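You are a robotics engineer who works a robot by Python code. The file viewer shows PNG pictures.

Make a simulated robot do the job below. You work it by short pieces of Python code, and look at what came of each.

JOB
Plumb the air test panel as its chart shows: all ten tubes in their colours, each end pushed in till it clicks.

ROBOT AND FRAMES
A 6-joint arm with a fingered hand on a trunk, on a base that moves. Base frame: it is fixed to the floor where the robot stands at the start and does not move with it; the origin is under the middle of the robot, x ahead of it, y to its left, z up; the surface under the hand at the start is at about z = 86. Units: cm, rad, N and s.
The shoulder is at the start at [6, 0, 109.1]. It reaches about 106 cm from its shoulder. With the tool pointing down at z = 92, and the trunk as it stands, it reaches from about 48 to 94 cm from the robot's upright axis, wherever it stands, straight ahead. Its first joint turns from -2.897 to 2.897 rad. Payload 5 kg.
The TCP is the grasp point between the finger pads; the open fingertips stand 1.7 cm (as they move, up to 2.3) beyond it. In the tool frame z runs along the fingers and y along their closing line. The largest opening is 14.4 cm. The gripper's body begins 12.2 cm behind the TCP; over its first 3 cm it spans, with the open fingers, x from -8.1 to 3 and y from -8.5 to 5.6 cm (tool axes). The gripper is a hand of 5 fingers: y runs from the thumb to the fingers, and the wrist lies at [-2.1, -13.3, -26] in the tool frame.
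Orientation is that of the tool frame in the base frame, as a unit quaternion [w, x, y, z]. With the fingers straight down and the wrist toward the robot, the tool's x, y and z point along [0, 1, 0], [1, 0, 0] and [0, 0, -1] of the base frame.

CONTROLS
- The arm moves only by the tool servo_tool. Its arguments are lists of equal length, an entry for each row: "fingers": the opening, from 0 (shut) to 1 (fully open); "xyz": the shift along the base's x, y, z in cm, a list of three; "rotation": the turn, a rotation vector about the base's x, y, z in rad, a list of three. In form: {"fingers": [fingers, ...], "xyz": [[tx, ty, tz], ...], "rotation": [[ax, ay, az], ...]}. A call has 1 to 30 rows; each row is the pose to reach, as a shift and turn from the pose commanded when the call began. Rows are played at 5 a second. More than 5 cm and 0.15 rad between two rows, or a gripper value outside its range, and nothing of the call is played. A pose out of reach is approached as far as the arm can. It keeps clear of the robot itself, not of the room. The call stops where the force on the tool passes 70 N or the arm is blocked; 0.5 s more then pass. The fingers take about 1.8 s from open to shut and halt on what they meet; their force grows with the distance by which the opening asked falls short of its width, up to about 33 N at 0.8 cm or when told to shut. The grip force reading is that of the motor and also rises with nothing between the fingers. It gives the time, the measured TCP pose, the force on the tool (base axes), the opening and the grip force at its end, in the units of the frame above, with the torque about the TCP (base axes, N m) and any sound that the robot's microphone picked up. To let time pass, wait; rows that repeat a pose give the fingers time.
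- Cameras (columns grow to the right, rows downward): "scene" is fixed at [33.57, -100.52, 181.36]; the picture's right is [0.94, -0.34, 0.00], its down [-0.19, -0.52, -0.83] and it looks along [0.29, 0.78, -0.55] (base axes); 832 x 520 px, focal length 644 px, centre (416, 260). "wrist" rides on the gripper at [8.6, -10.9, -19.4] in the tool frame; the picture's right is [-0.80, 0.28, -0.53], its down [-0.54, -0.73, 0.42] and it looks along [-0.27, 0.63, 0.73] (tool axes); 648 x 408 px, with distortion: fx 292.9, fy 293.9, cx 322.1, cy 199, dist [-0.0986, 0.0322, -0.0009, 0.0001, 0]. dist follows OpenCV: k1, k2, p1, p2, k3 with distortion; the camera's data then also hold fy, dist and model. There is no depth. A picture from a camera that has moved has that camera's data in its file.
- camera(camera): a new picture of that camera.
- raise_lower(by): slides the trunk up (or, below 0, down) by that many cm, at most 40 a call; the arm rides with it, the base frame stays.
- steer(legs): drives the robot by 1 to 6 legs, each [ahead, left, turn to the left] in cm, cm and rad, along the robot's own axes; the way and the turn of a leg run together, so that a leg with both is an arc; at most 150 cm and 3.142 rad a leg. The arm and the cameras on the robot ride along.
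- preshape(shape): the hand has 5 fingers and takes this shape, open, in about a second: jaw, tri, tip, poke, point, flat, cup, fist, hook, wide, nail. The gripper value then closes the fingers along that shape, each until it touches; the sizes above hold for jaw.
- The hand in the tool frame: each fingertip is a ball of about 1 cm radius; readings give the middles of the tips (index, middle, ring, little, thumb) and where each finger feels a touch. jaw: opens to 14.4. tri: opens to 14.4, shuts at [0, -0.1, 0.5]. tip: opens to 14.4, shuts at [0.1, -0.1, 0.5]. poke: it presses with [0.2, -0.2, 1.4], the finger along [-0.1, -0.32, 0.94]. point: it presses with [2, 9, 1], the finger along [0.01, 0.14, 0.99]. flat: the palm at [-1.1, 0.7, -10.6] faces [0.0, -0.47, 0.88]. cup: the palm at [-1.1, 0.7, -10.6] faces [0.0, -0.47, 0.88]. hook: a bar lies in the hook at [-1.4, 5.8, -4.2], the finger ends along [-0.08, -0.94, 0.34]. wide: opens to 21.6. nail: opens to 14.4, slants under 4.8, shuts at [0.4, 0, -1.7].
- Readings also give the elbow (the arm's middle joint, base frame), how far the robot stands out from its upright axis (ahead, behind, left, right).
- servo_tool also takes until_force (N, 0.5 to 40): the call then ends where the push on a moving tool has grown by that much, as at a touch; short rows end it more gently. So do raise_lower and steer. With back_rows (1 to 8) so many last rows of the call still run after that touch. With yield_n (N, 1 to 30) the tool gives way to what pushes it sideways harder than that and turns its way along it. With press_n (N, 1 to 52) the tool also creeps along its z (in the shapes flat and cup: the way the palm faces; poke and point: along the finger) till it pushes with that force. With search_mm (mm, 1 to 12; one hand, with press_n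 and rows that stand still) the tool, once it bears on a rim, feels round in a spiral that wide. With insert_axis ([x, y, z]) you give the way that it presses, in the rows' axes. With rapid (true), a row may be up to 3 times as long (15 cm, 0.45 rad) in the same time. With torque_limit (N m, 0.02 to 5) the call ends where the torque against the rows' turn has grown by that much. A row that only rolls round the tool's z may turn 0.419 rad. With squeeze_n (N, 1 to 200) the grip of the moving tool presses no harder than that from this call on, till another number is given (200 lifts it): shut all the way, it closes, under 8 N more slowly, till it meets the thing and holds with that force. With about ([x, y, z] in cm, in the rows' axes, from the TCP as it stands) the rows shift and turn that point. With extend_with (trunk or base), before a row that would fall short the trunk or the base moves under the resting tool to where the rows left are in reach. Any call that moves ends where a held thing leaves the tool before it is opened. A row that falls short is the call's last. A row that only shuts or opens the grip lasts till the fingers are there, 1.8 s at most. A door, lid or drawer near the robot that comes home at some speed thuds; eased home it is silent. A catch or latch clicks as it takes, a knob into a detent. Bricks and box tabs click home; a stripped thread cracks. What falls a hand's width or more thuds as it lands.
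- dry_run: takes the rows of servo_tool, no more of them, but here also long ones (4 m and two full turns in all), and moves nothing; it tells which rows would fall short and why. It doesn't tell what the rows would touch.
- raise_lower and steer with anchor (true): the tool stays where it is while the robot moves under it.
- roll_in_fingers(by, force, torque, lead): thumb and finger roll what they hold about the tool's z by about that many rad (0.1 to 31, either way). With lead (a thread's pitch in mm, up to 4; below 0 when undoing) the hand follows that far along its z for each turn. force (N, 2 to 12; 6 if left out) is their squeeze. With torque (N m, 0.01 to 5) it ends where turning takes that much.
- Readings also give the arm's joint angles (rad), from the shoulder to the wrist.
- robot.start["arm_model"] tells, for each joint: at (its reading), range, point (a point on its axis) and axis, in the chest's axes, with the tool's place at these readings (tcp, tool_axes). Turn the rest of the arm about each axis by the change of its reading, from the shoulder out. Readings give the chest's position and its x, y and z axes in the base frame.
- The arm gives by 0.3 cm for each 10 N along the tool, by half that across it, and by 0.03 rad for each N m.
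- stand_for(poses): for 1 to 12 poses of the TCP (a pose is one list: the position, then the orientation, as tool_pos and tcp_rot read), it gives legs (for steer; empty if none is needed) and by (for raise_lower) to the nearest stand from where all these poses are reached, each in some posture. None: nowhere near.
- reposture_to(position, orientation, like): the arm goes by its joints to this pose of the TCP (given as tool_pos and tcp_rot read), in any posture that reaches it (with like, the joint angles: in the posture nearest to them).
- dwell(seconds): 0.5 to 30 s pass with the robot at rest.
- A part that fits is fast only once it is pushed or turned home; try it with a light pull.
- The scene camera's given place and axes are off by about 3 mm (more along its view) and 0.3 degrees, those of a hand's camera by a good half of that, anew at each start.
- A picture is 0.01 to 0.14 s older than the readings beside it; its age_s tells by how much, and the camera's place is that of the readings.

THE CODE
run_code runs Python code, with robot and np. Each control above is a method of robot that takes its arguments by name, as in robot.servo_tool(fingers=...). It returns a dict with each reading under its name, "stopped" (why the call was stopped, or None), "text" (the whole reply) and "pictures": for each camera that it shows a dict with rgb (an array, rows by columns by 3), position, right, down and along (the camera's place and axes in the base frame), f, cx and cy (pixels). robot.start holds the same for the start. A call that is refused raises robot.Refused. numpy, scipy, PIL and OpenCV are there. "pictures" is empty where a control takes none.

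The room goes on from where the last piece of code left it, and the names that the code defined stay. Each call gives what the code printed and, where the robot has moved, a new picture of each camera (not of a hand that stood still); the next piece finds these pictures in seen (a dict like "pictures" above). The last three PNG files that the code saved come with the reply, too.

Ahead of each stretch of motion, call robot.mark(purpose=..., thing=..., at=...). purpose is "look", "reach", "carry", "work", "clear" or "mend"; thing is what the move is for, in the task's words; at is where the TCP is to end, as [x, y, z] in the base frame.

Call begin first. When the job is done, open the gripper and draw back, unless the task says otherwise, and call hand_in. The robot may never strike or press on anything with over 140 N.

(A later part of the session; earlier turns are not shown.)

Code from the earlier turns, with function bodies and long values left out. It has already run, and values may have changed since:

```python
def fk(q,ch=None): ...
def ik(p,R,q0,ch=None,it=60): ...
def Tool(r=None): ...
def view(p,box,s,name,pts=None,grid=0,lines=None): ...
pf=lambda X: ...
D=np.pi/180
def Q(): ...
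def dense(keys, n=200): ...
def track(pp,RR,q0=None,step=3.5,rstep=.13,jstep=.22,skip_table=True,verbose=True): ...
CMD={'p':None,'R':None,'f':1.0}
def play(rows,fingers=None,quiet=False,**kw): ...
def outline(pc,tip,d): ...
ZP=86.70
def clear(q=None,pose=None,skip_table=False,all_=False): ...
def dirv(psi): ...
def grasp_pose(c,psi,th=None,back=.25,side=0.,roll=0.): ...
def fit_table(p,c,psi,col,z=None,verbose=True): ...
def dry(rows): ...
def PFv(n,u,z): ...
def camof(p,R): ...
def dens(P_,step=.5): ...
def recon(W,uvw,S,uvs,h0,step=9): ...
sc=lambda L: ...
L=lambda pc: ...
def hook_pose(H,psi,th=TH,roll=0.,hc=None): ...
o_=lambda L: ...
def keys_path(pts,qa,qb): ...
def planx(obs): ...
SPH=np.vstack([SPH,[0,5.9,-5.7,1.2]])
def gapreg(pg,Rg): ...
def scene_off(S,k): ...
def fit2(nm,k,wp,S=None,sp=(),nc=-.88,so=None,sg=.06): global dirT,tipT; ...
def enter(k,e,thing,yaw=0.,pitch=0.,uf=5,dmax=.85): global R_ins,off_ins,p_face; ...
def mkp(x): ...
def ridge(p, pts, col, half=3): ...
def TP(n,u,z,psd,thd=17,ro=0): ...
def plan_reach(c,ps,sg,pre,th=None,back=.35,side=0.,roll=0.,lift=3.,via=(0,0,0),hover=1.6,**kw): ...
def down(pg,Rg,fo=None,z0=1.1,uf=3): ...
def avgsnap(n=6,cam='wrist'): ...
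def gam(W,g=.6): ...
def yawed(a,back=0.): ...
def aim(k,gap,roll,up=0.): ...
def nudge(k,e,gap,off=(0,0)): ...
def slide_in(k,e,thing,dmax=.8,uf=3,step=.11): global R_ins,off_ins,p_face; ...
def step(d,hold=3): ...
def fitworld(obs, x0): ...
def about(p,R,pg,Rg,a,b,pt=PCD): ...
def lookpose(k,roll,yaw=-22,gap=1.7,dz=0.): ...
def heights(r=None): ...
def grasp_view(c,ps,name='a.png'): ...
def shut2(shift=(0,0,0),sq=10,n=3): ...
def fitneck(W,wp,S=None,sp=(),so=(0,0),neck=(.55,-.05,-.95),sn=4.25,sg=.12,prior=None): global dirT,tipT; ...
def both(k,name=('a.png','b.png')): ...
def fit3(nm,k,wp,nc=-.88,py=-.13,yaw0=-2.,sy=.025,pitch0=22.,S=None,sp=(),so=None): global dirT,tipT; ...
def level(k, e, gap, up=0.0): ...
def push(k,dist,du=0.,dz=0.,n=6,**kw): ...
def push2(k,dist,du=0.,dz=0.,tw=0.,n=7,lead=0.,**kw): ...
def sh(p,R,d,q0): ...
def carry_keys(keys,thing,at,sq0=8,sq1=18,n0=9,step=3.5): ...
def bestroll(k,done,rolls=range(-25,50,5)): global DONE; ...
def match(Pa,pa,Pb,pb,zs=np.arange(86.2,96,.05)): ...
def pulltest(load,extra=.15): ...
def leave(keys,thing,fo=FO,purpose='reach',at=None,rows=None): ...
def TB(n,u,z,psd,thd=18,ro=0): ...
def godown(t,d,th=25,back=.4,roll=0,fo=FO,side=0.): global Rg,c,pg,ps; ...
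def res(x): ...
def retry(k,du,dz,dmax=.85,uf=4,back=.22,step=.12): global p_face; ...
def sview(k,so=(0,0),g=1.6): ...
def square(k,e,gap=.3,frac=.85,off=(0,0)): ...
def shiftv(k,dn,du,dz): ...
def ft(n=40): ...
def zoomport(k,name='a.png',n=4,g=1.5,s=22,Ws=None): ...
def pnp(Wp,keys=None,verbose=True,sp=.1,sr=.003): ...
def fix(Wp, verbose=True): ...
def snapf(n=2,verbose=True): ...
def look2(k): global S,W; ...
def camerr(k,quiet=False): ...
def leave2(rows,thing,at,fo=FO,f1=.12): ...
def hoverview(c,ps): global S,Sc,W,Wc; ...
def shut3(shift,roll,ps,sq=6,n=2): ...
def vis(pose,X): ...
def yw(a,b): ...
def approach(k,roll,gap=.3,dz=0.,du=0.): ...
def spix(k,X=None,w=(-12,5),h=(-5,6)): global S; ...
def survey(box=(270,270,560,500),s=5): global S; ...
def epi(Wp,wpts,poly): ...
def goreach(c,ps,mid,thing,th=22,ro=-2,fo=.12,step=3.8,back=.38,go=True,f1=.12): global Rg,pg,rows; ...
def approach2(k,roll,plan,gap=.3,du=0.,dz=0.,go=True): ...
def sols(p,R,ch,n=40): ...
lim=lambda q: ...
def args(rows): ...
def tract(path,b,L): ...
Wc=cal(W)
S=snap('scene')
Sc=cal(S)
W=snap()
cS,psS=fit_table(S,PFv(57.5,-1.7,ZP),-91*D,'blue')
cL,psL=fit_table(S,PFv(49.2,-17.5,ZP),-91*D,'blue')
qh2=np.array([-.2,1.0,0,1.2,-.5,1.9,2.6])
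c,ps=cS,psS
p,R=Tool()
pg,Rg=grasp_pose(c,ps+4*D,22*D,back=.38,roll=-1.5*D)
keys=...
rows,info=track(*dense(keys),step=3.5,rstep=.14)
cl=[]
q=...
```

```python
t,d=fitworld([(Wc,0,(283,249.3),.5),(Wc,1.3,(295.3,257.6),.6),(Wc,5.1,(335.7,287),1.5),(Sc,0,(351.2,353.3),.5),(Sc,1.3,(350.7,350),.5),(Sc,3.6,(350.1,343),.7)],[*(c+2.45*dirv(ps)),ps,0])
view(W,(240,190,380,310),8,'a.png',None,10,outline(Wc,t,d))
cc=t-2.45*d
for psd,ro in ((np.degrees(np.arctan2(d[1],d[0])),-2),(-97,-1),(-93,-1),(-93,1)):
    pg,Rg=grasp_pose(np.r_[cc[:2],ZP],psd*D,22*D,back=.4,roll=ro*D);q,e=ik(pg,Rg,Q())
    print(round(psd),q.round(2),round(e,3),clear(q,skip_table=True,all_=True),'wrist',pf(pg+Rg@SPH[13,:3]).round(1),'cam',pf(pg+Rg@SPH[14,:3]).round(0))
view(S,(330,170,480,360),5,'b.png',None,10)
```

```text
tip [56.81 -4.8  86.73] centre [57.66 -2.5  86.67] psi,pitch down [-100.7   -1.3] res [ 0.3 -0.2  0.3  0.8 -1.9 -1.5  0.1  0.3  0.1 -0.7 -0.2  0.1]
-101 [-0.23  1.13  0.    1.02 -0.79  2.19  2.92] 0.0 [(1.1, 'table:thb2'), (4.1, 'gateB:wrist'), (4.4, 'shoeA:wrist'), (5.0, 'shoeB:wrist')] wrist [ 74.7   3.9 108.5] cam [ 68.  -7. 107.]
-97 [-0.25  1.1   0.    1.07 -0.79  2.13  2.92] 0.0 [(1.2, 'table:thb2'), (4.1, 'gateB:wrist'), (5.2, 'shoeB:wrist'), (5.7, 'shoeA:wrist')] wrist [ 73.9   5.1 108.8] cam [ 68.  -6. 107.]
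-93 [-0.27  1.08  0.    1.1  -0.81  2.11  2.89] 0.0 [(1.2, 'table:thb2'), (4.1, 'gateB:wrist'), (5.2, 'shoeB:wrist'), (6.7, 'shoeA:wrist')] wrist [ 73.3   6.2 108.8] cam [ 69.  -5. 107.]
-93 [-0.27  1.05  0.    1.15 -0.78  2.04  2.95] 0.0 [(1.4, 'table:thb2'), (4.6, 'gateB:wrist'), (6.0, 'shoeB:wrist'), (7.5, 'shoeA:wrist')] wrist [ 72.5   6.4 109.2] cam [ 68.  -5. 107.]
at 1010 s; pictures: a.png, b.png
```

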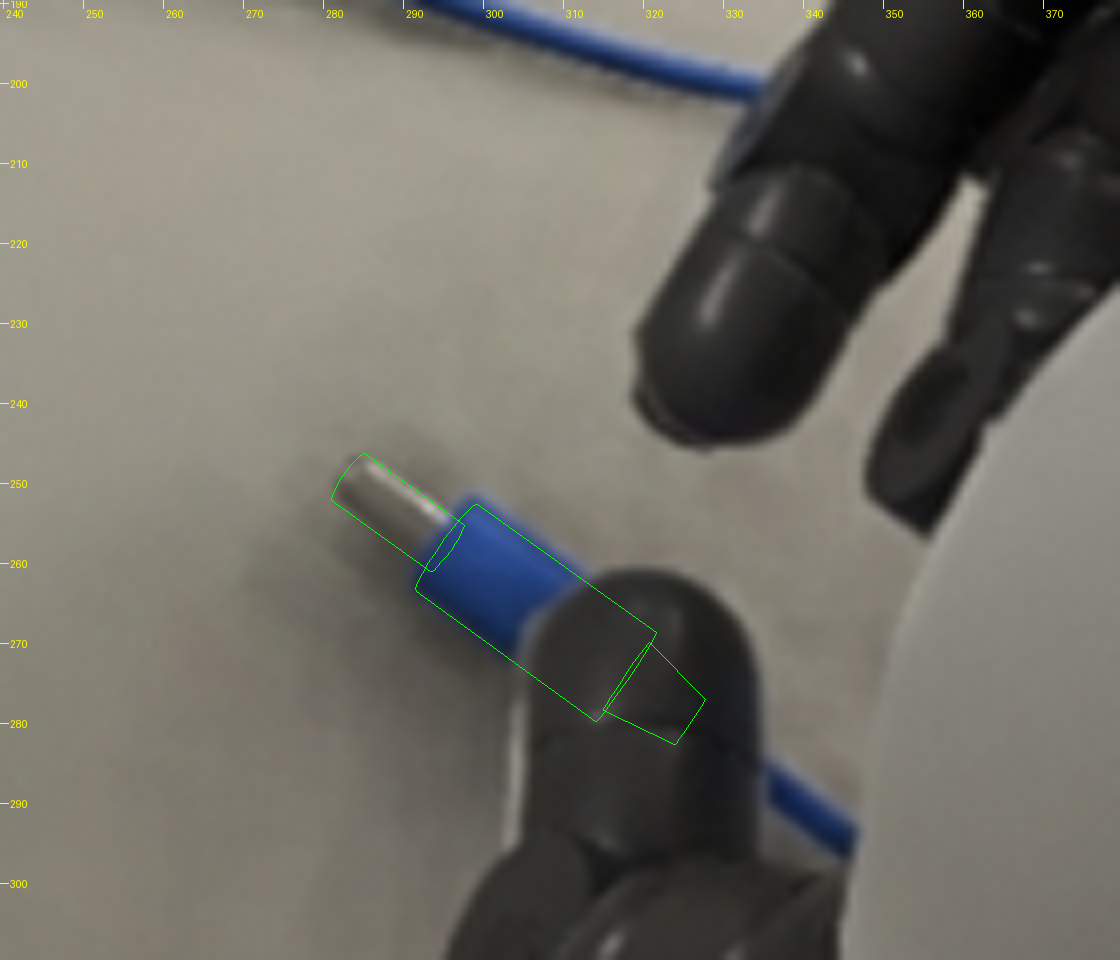

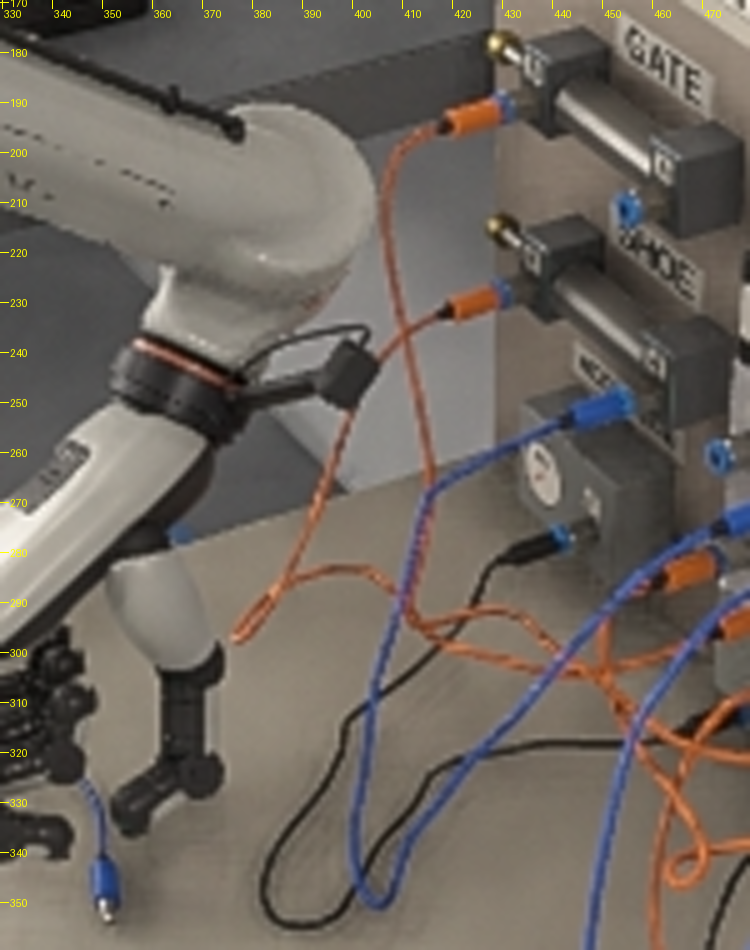

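```python
cc=t-2.45*d;d2=dirv(-97.5*D);t2=cc+2.45*d2
robot.mark(purpose='reach',thing='blue tube end for valve 1 A',at=cc.tolist())
W=godown(t2,d2,th=22,back=.4,fo=.12,roll=-2,side=.08)
```

```text
cmd-cam [ 0.02  0.08 -0.02]
t=1013.7 pos=[57.06, 7.39, 85.51] F=[0.2, 0.3, 1.5] T=[0.0, -0.06, -0.01] w=1.68 g=0.1 q=[-0.253, 1.115, 0.0, 1.047, -0.808, 2.166, 2.902] stop=stopped in row 9: the force on the tool changed by as much as was asked; the commanded pose now lies on the row's line, as far along as the tool got | touch: [-, -, -, -, [-0.29, -2.26, -0.71]] | joints allow a turn about the tool's z of: [0.0, -3.665] | stopped in row 9: the force on the tool changed by as much as was asked; the commanded pose now lies on the row's line, as far along as the tool got
ball heights [1.07, 1.13]
centre in tool [ 0.72 -0.16 -0.81] dir [0.92 0.   0.38] back 0.44 [[0.4, 1.9, -1.57], [-1.26, -0.45, -6.7], [-3.62, -0.95, -7.84], [-5.17, -1.07, -8.8], [0.44, -1.93, -1.74]]
at 1014 s; pictures: scene, wrist, a.png
```

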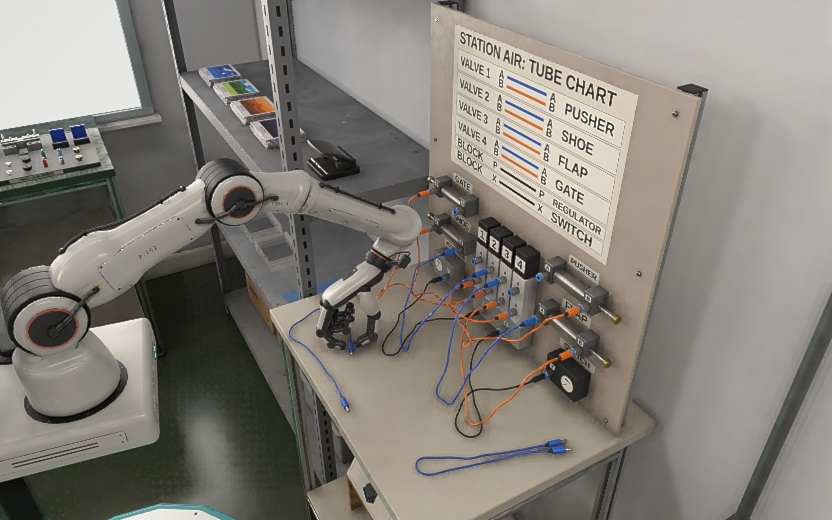

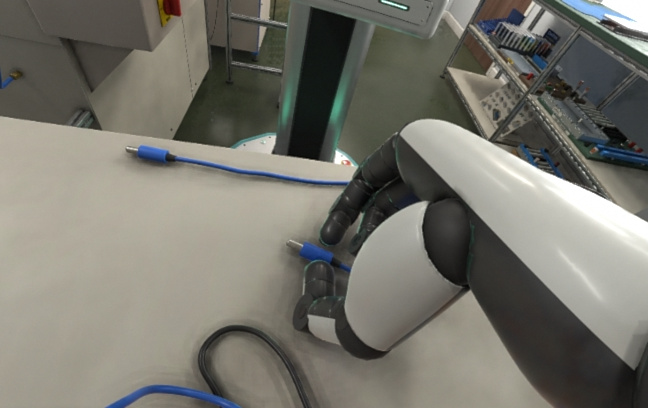

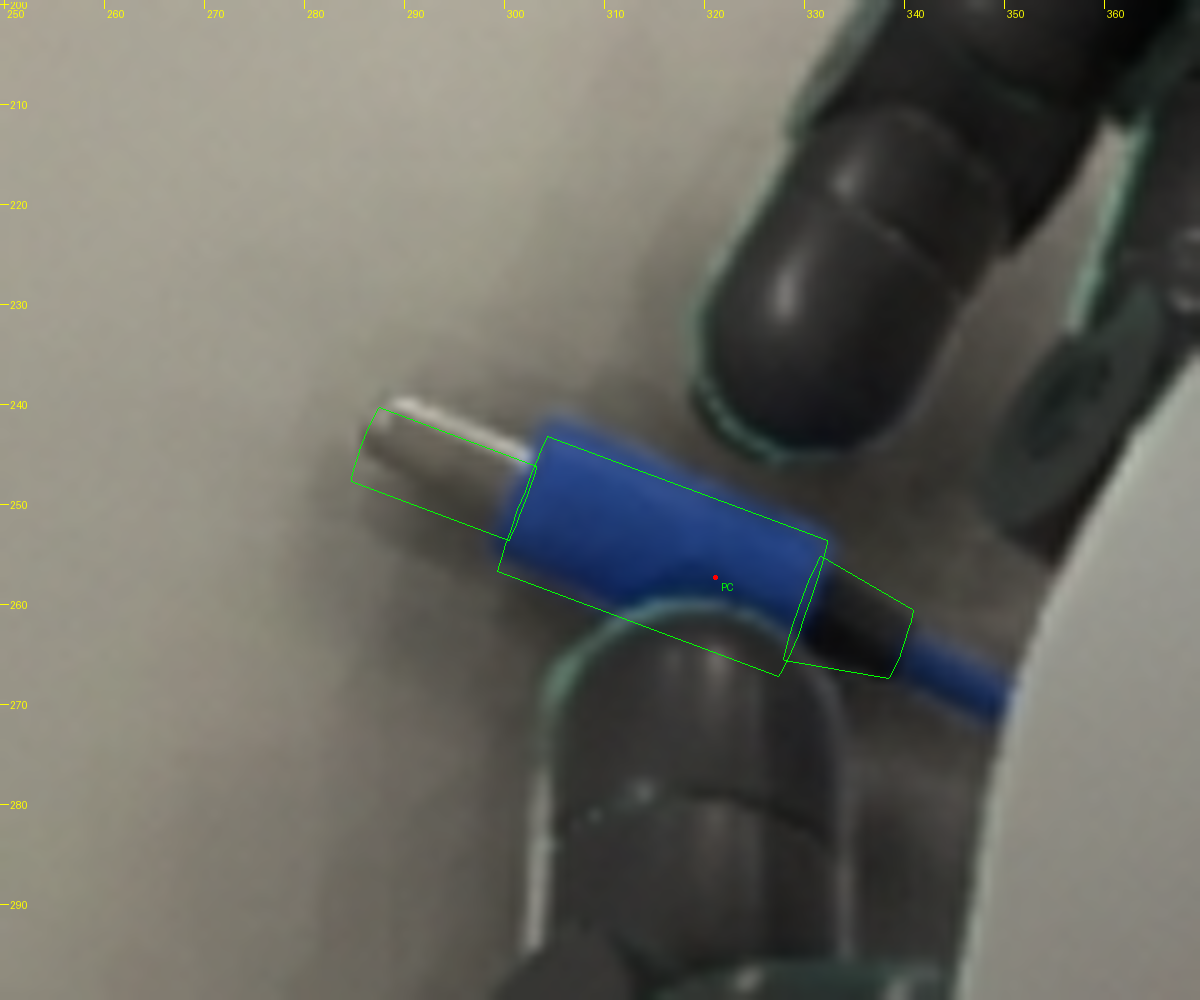

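```python
robot.mark(purpose='work',thing='pinch blue tube end',at=Tool()[0].tolist())
r=shut3(.05*dirv(ps+np.pi/2),0,ps)
W=grasp_view(c,ps)
k='1A';roll=-8
tipT=np.array([3.0,-.13,.1]);dirT=np.array([np.cos(21*D),0,np.sin(21*D)])
p,R=Tool();pl,Rl=lookpose(k,roll,yaw=-20,gap=2.0,dz=1.0)
keys=[(p,R),(p+[0,0,1.2],R),(p+[-.5,0,2.8],R),TP(56,-4,95,-85,21,-1),TP(59.5,-6.5,103,-55,21,-2),TP(67.5,-8.5,108.5,-25,21,-4),TP(76,-8.5,108,-12,21,-7),(pl,Rl)]
rows,info=track(*dense(keys),step=3.3)
q=Q();cl=[]
for a,b in rows: q=ik(a,b,q)[0];cl.append([x for x in clear(q,skip_table=True,all_=True) if 'table' not in x[1]][0])
print(cl)
for psd in (-89,-100,-110,-120,-130):
    pg_,Rg_=grasp_pose(cL,psd*D,22*D,back=.4,roll=-2*D);q,e=ik(pg_,Rg_,qh2);print(psd,q.round(2),round(e,3))
```

```text
t=1016.0 pos=[57.07, 7.23, 85.39] F=[0.1, 0.1, 2.5] T=[-0.02, -0.01, 0.0] w=0.66 g=5.5 q=[-0.253, 1.119, 0.0, 1.045, -0.808, 2.166, 2.902] stop=None | touch: [[0.42, 0.31, -1.41], -, -, -, [-0.06, -1.01, -1.38]] | joints allow a turn about the tool's z of: [0.0, -3.665]
[[0.51, 1.22, -1.58], [-1.22, -0.31, -8.17], [-3.57, -0.7, -9.16], [-5.16, -0.78, -9.98], [0.31, -1.5, -1.87]] [0.98, 1.1]
{'ok': True, 'n': 18, 'lim': 0.1, 'minj6': 1.74, 'clear': (0.9, 'table:thb2'), 'qend': array([-0.33,  0.95,  0.  ,  0.92, -1.4 ,  1.78,  1.81])}
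[(3.5, 'gateB:wrist'), (4.0, 'gateB:wrist'), (5.9, 'gateB:wrist'), (7.9, 'gateB:wrist'), (9.4, 'gateB:wrist'), (10.7, 'gateB:wrist'), (10.0, 'post:wrist'), (9.2, 'post:wrist'), (8.5, 'post:wrist'), (8.2, 'post:wrist'), (8.1, 'post:wrist'), (8.3, 'post:wrist'), (8.8, 'post:wrist'), (9.5, 'post:wrist'), (7.3, 'gateA:thb3'), (4.5, 'gateA:thb3'), (2.9, 'gateA:thb3'), (2.1, 'gateA:thb3')]
-89 [-0.05  0.87  0.    1.53 -0.84  1.78  2.88] 0.0
-100 [-0.    0.91  0.    1.44 -0.78  1.87  2.93] 0.0
-110 [ 0.04  0.95  0.    1.37 -0.72  1.93  2.98] 0.0
-120 [ 0.09  0.97  0.    1.32 -0.66  1.98  3.05] 0.0
-130 [ 0.14  0.99  0.    1.28 -0.58  2.    3.14] 0.0
at 1016 s; pictures: scene, wrist, a.png
```

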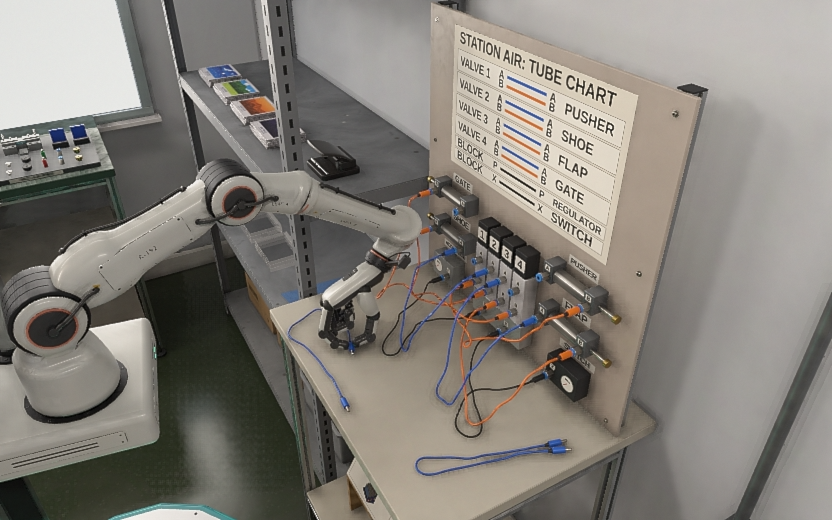

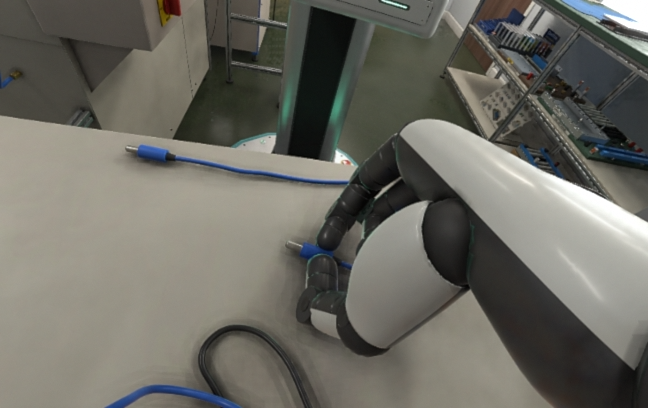

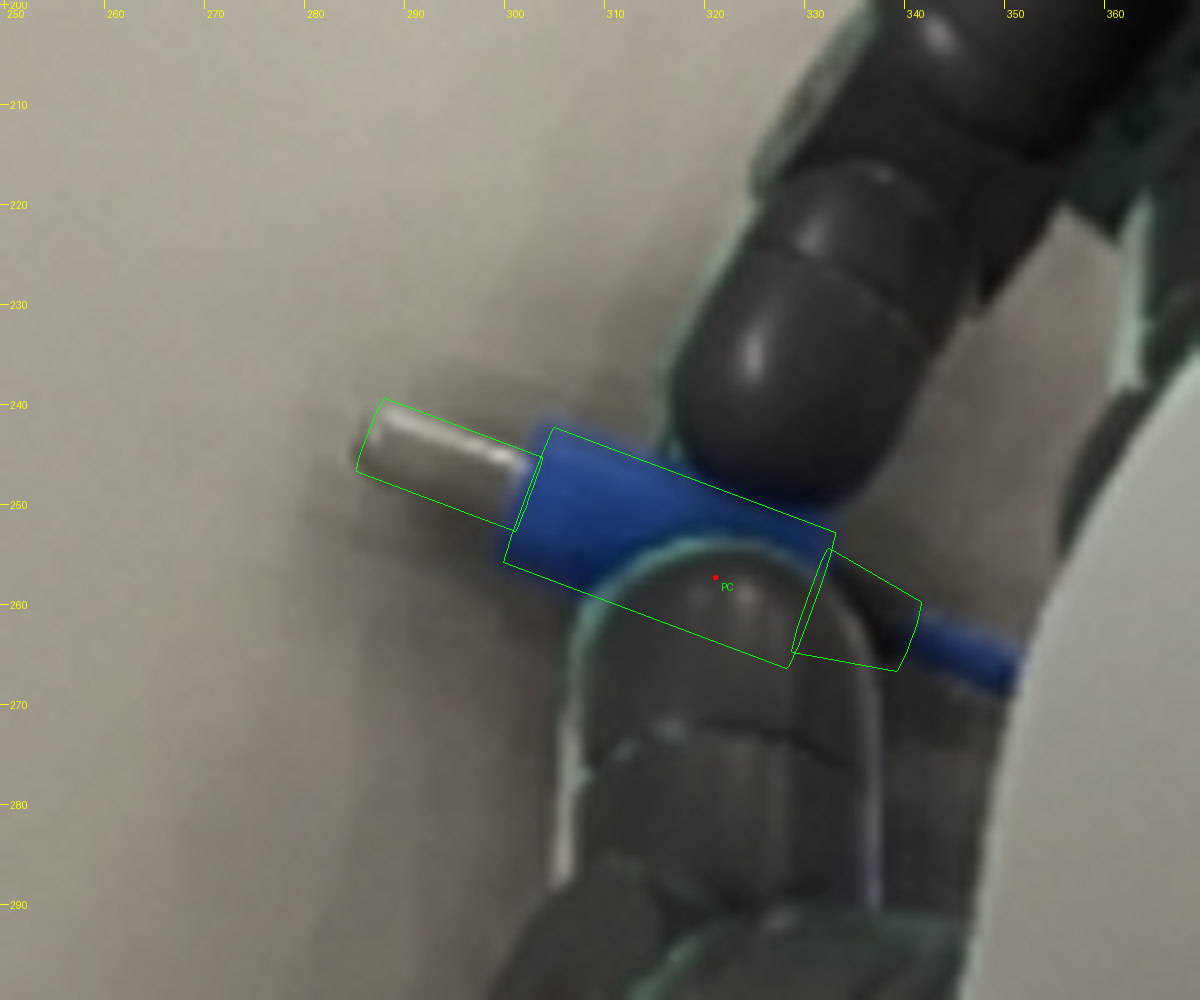

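```python
robot.mark(purpose='carry',thing='blue tube end to valve 1 A',at=pl.tolist())
r=play([(p+[0,0,.5],R)]+rows+[rows[-1]],0.0,squeeze_n=18)
look2(k);spix(k)
```

```text
t=1020.5 pos=[80.37, 5.03, 103.92] F=[0.3, -0.6, -0.1] T=[0.02, -0.01, 0.0] w=0.24 g=7.9 q=[-0.337, 0.949, 0.0, 0.915, -1.414, 1.791, 1.806] stop=None | touch: [[0.37, 0.42, -1.1], -, -, -, [0.17, -0.67, -1.1]] | joints allow a turn about the tool's z of: [0.349, -1.92]
pose-cmd: cam [-0.07 -0.01 -0.1 ] reading [-0.04 -0.01 -0.08] fixed [-0.02 -0.02 -0.07]
[[0.53, 1.05, -1.51], [-1.18, -0.31, -8.46], [-3.53, -0.67, -9.28], [-5.29, -0.85, -10.02], [0.41, -1.41, -1.74]] so [ 0.35 -0.41]
model tip [465.36 260.36] front [459.46 260.9 ]
    [453 454 455 456 457 458 459 460 461 462 463 464 465 466 467 468 469]
255 [ 58  64  72  72  73 126 110  78 107  84  60  66  68  79  87 101 102]
256 [ 74  76  73  68  72 102 120 110  78  81  61  89 125 118  99 109 109]
257 [ 63  60  58  55  54  73  91 110 122 101  42  86 116 122 102 106 107]
258 [ 53  53  52  51  47  49  74  80 104 131  69  78 107 118 100 105 106]
259 [ 50  50  50  47  46  75  63  54  79 111 123 116 123 116  97 104 105]
260 [ 46  45  44  43  45  64  54  60 116 163 211 222 229 196 109 107 110]
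261 [ 45  50  61  83 104 114  73  78 149  96  89  91  96  98 100 107 109]
262 [ 96 115 132 137 138 139  61  43  67  60  65  62  84 120 106 108 109]
263 [137 132 130 134 138 136  61  46  65  71  66  55  73  95 105 109 107]
264 [129 128 130 133 136  78  51  72  73  60  52  49  93  98 105 105 106]
265 [129 129 132 136 126  51  63  57  53  51  50  47  93  96 103 102 104]
at 1020 s; pictures: scene, wrist, a.png, b.png, c.png
```

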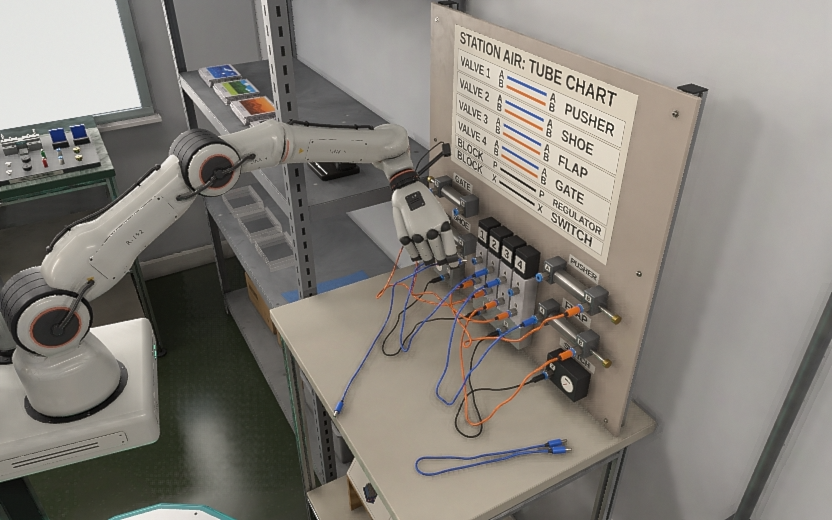

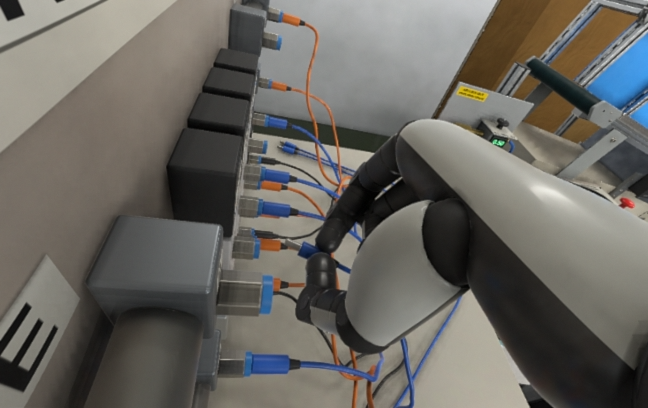

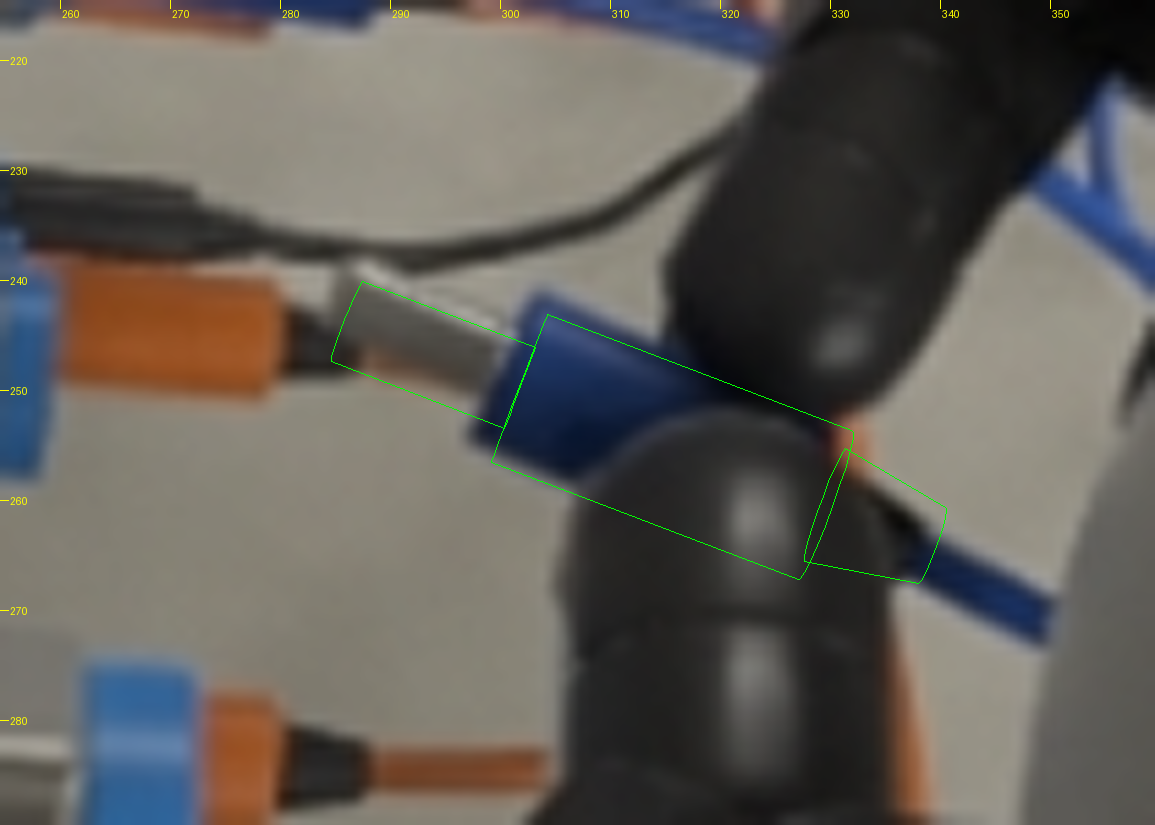

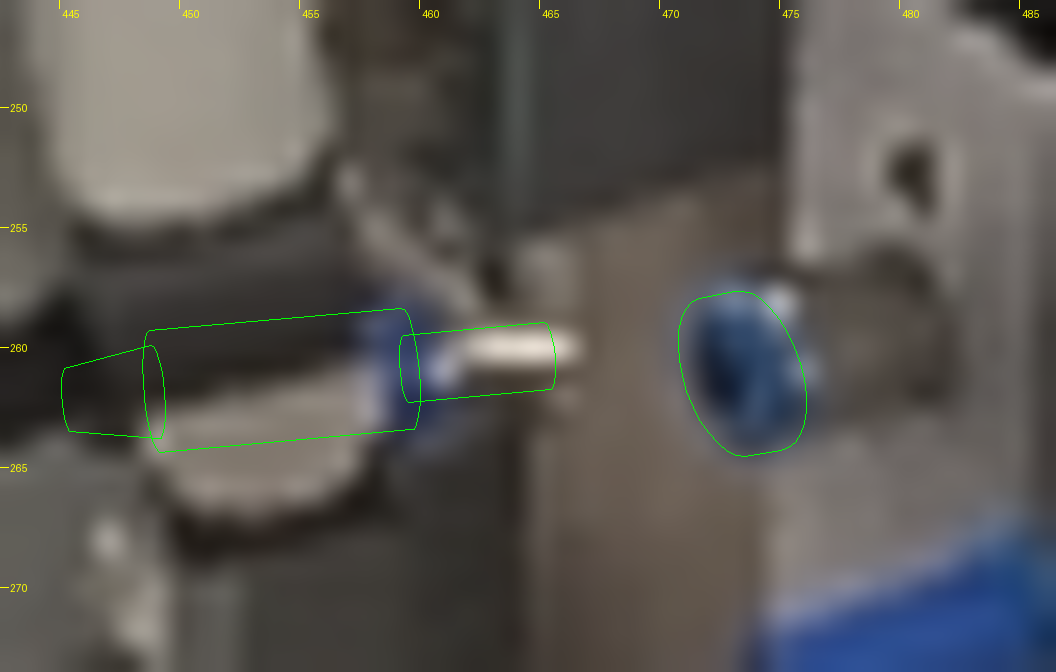

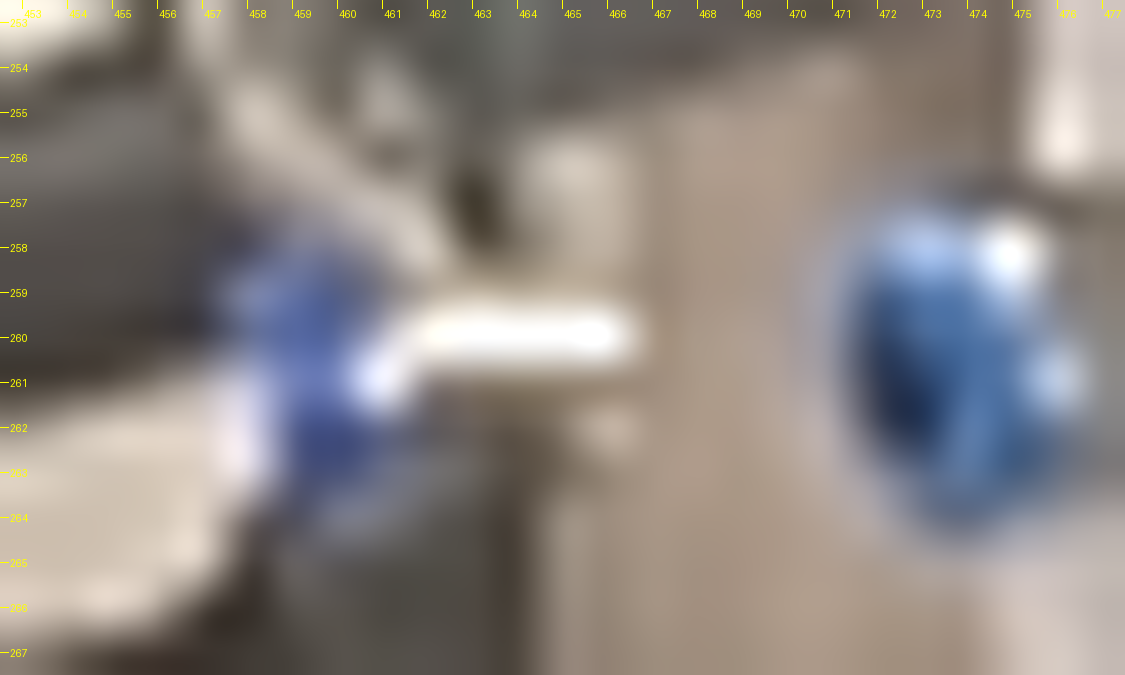

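```python
fit3('a',k,[(0,(285.3,241.2)),(1.3,(300.3,247.8)),(4.4,(337.3,264.6))],sy=.08,S=S,sp=[(0,(466.5,260.0)),(1.3,(460.5,260.8))],py=-.16,nc=-.88,pitch0=21,yaw0=1.5,so=[.3,-.35])
survey(box=(300,260,460,440),s=6)
```

```text
tip [3.14 0.04 0.11] pitch,yaw [20.02  3.31] pinch [ 0.27 -0.14 -0.93] res [-0.1 -0.2  0.5  0.7 -0.6 -0.1 -0.1  0.4  0.  -0.6  0.2  0.6 -0.6 -0.1  0.4]
model px tip [285.24 241.12] front [300.5  248.07] end [337.08 264.57]
tip rel port (n,u,z) [-1.94 -0.23  0.98] dir yaw,pitch [-23.34   1.29]
at 1020 s; pictures: a.png, b.png, c.png
```

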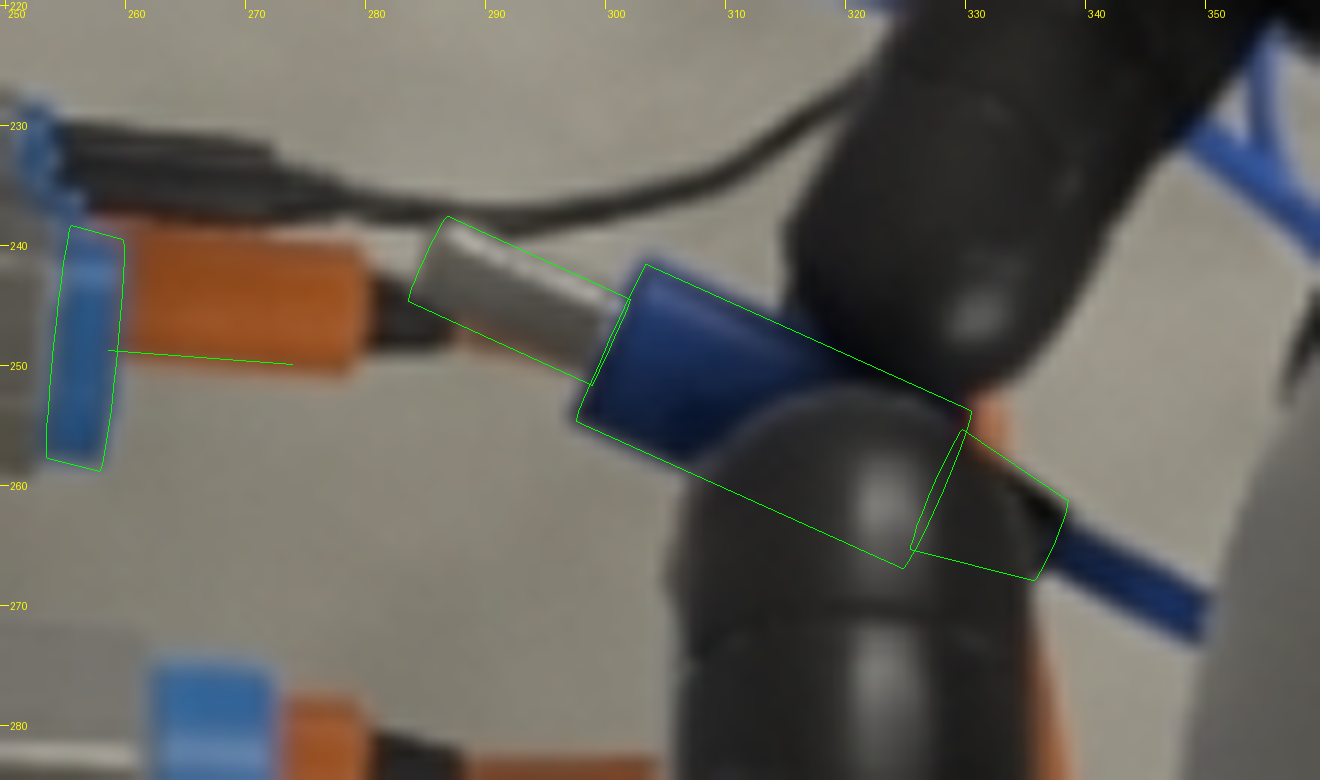

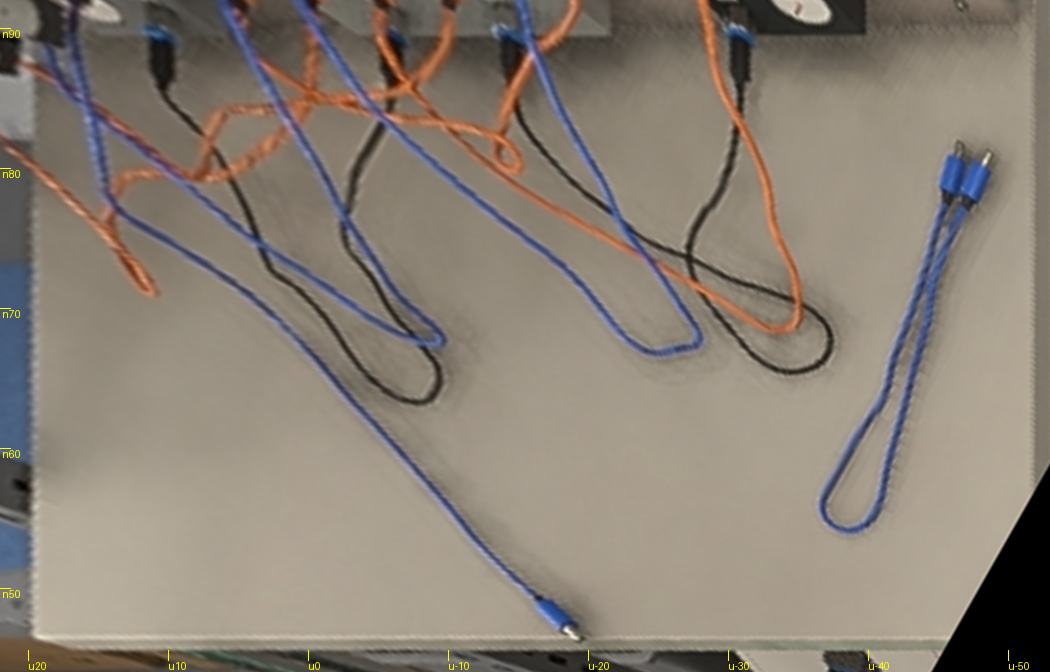

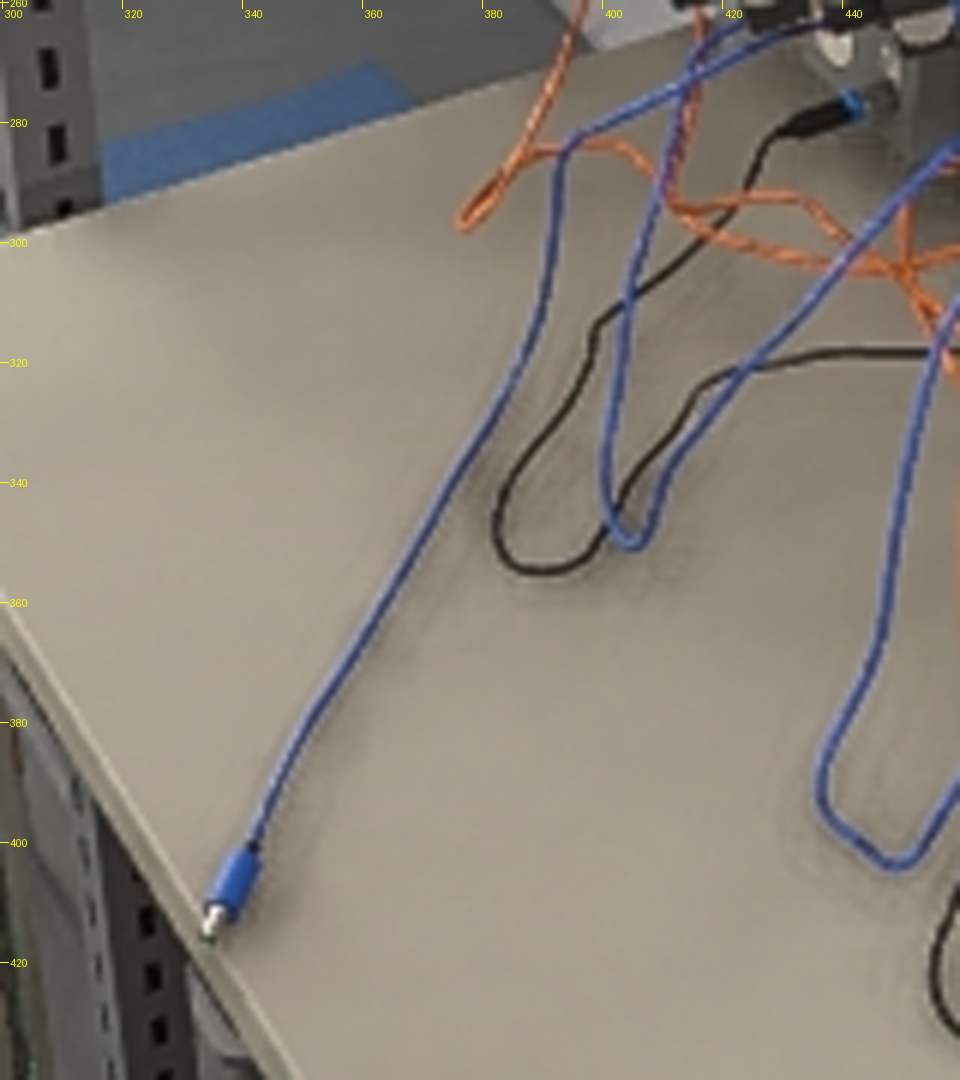

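```python
robot.mark(purpose='carry',thing='blue tube end to valve 1 A',at=aim(k,.3,roll)[0].tolist())
e,W=approach(k,roll,dz=-.04);zoomport(k,'c.png',n=2)
```

```text
at full depth [-0.28  0.81  0.    1.17 -1.3   1.27  1.81] [(1.1, '2A:idx2'), (1.6, 'gateA:thb3'), (2.0, 'shoeA:thb2'), (2.5, 'parts:idx')]
{'ok': True, 'n': 6, 'lim': 0.89, 'minj6': 1.23, 'clear': (1.2, '2A:idx2'), 'qend': array([-0.28,  0.75,  0.  ,  1.28, -1.31,  1.24,  1.86])}
t=1022.3 pos=[82.02, 4.25, 102.79] F=[-0.8, -1.1, -0.4] T=[-0.02, -0.05, -0.02] w=0.18 g=8.0 q=[-0.284, 0.756, 0.0, 1.269, -1.314, 1.255, 1.859] stop=None | touch: [[0.3, 0.39, -1.2], -, -, -, [0.13, -0.6, -1.16]] | joints allow a turn about the tool's z of: [0.698, -1.222]
[[0.53, 1.05, -1.51], [-1.18, -0.31, -8.46], [-3.53, -0.67, -9.28], [-5.29, -0.85, -10.02], [0.41, -1.41, -1.74]]
pose-cmd: cam [-0.12  0.14  0.01] reading [-0.01 -0.06 -0.18] fixed [-0.08  0.06 -0.1 ]
tip rel port [-0.37  0.04 -0.15] yaw,pitch [-0.5 -0.2]
px/cm 12.8 image-down per cm u,z [10.7, -8.0]
at 1022 s; pictures: scene, wrist, a.png, c.png
```

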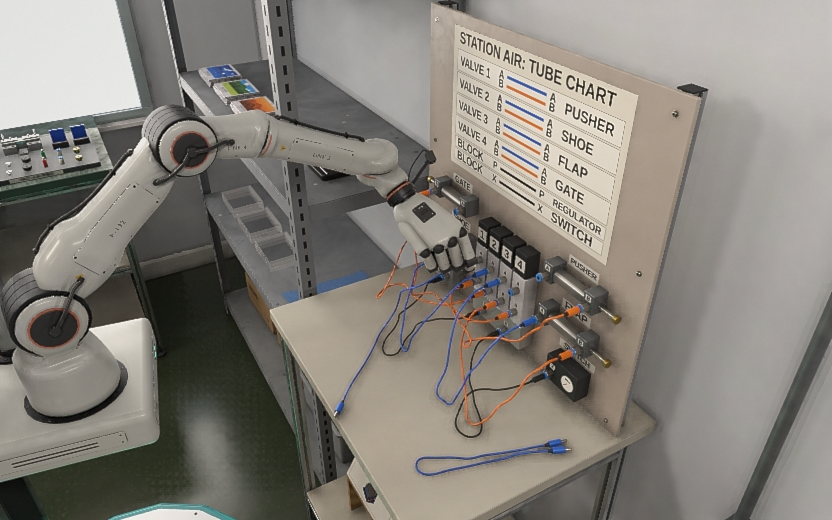

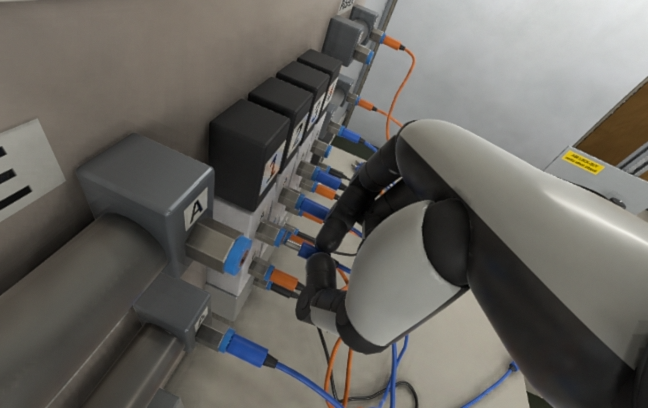

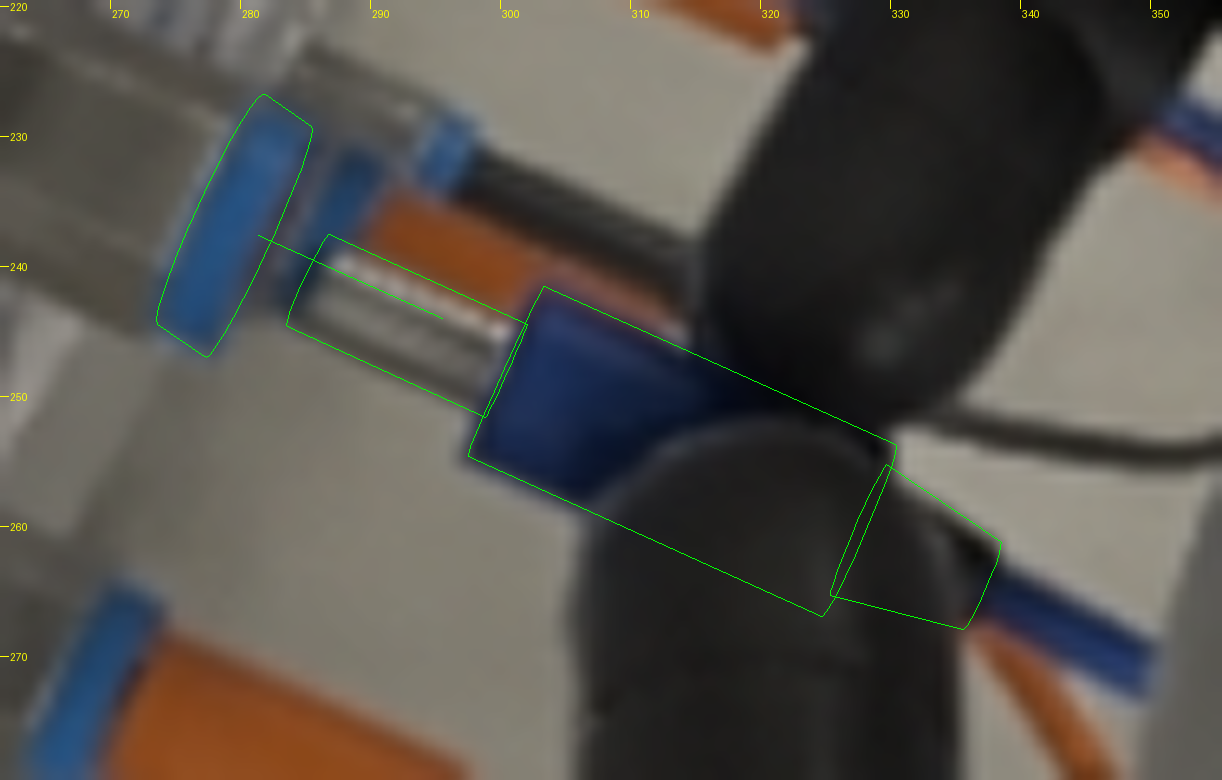

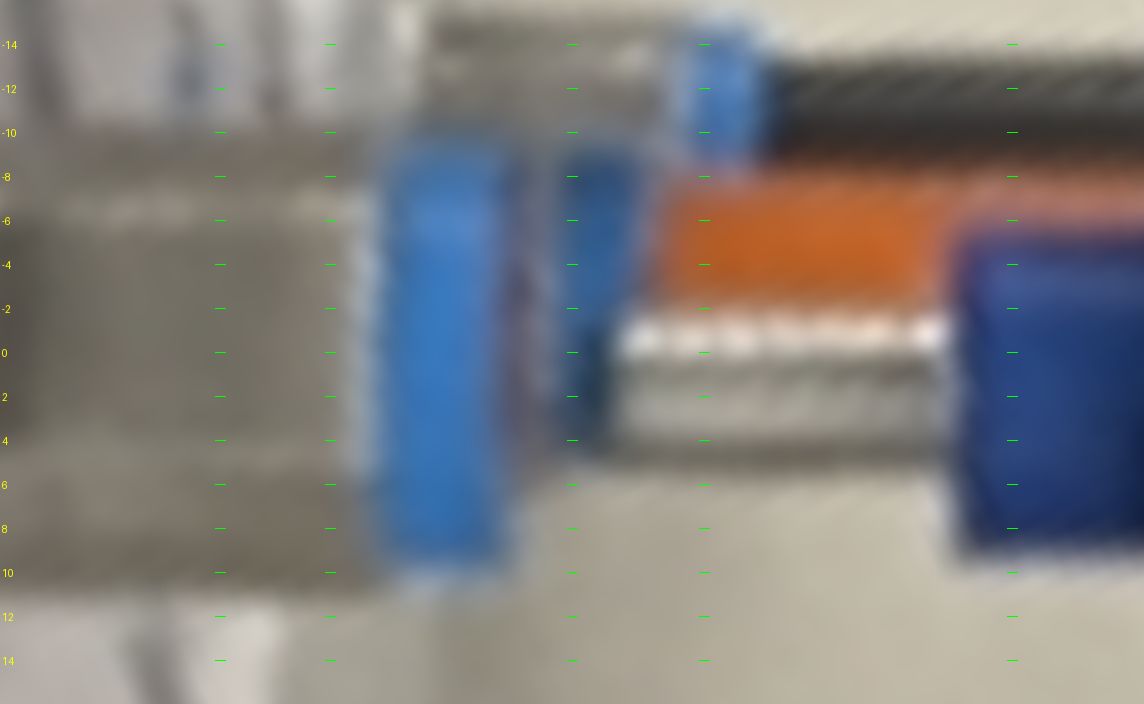

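```python
e=np.array([-.37,.07,-.11])
r,dep=slide_in(k,e,'push blue tube end into valve 1 A',dmax=.58,uf=3,step=.12)
camerr(k);zoomport(k,'c.png',n=2)
```

```text
depth [0.32 0.25 0.11] F [-0.7  0.7  0.2] w 0.22 g 13.4 stop stopped in row 8:  of 8 heard None [[0.22, 0.42, -0.91], None, None, None, [0.09, -0.59, -0.97]]
pose-cmd: cam [-0.03 -0.08 -0.05] reading [0. 0. 0.] fixed [-0.07 -0.12 -0.05]
tip rel port [ 0.32 -0.02 -0.06] yaw,pitch [-0.5 -0.2]
px/cm 12.9 image-down per cm u,z [10.8, -8.0]
at 1024 s; pictures: scene, wrist, a.png, c.png
```

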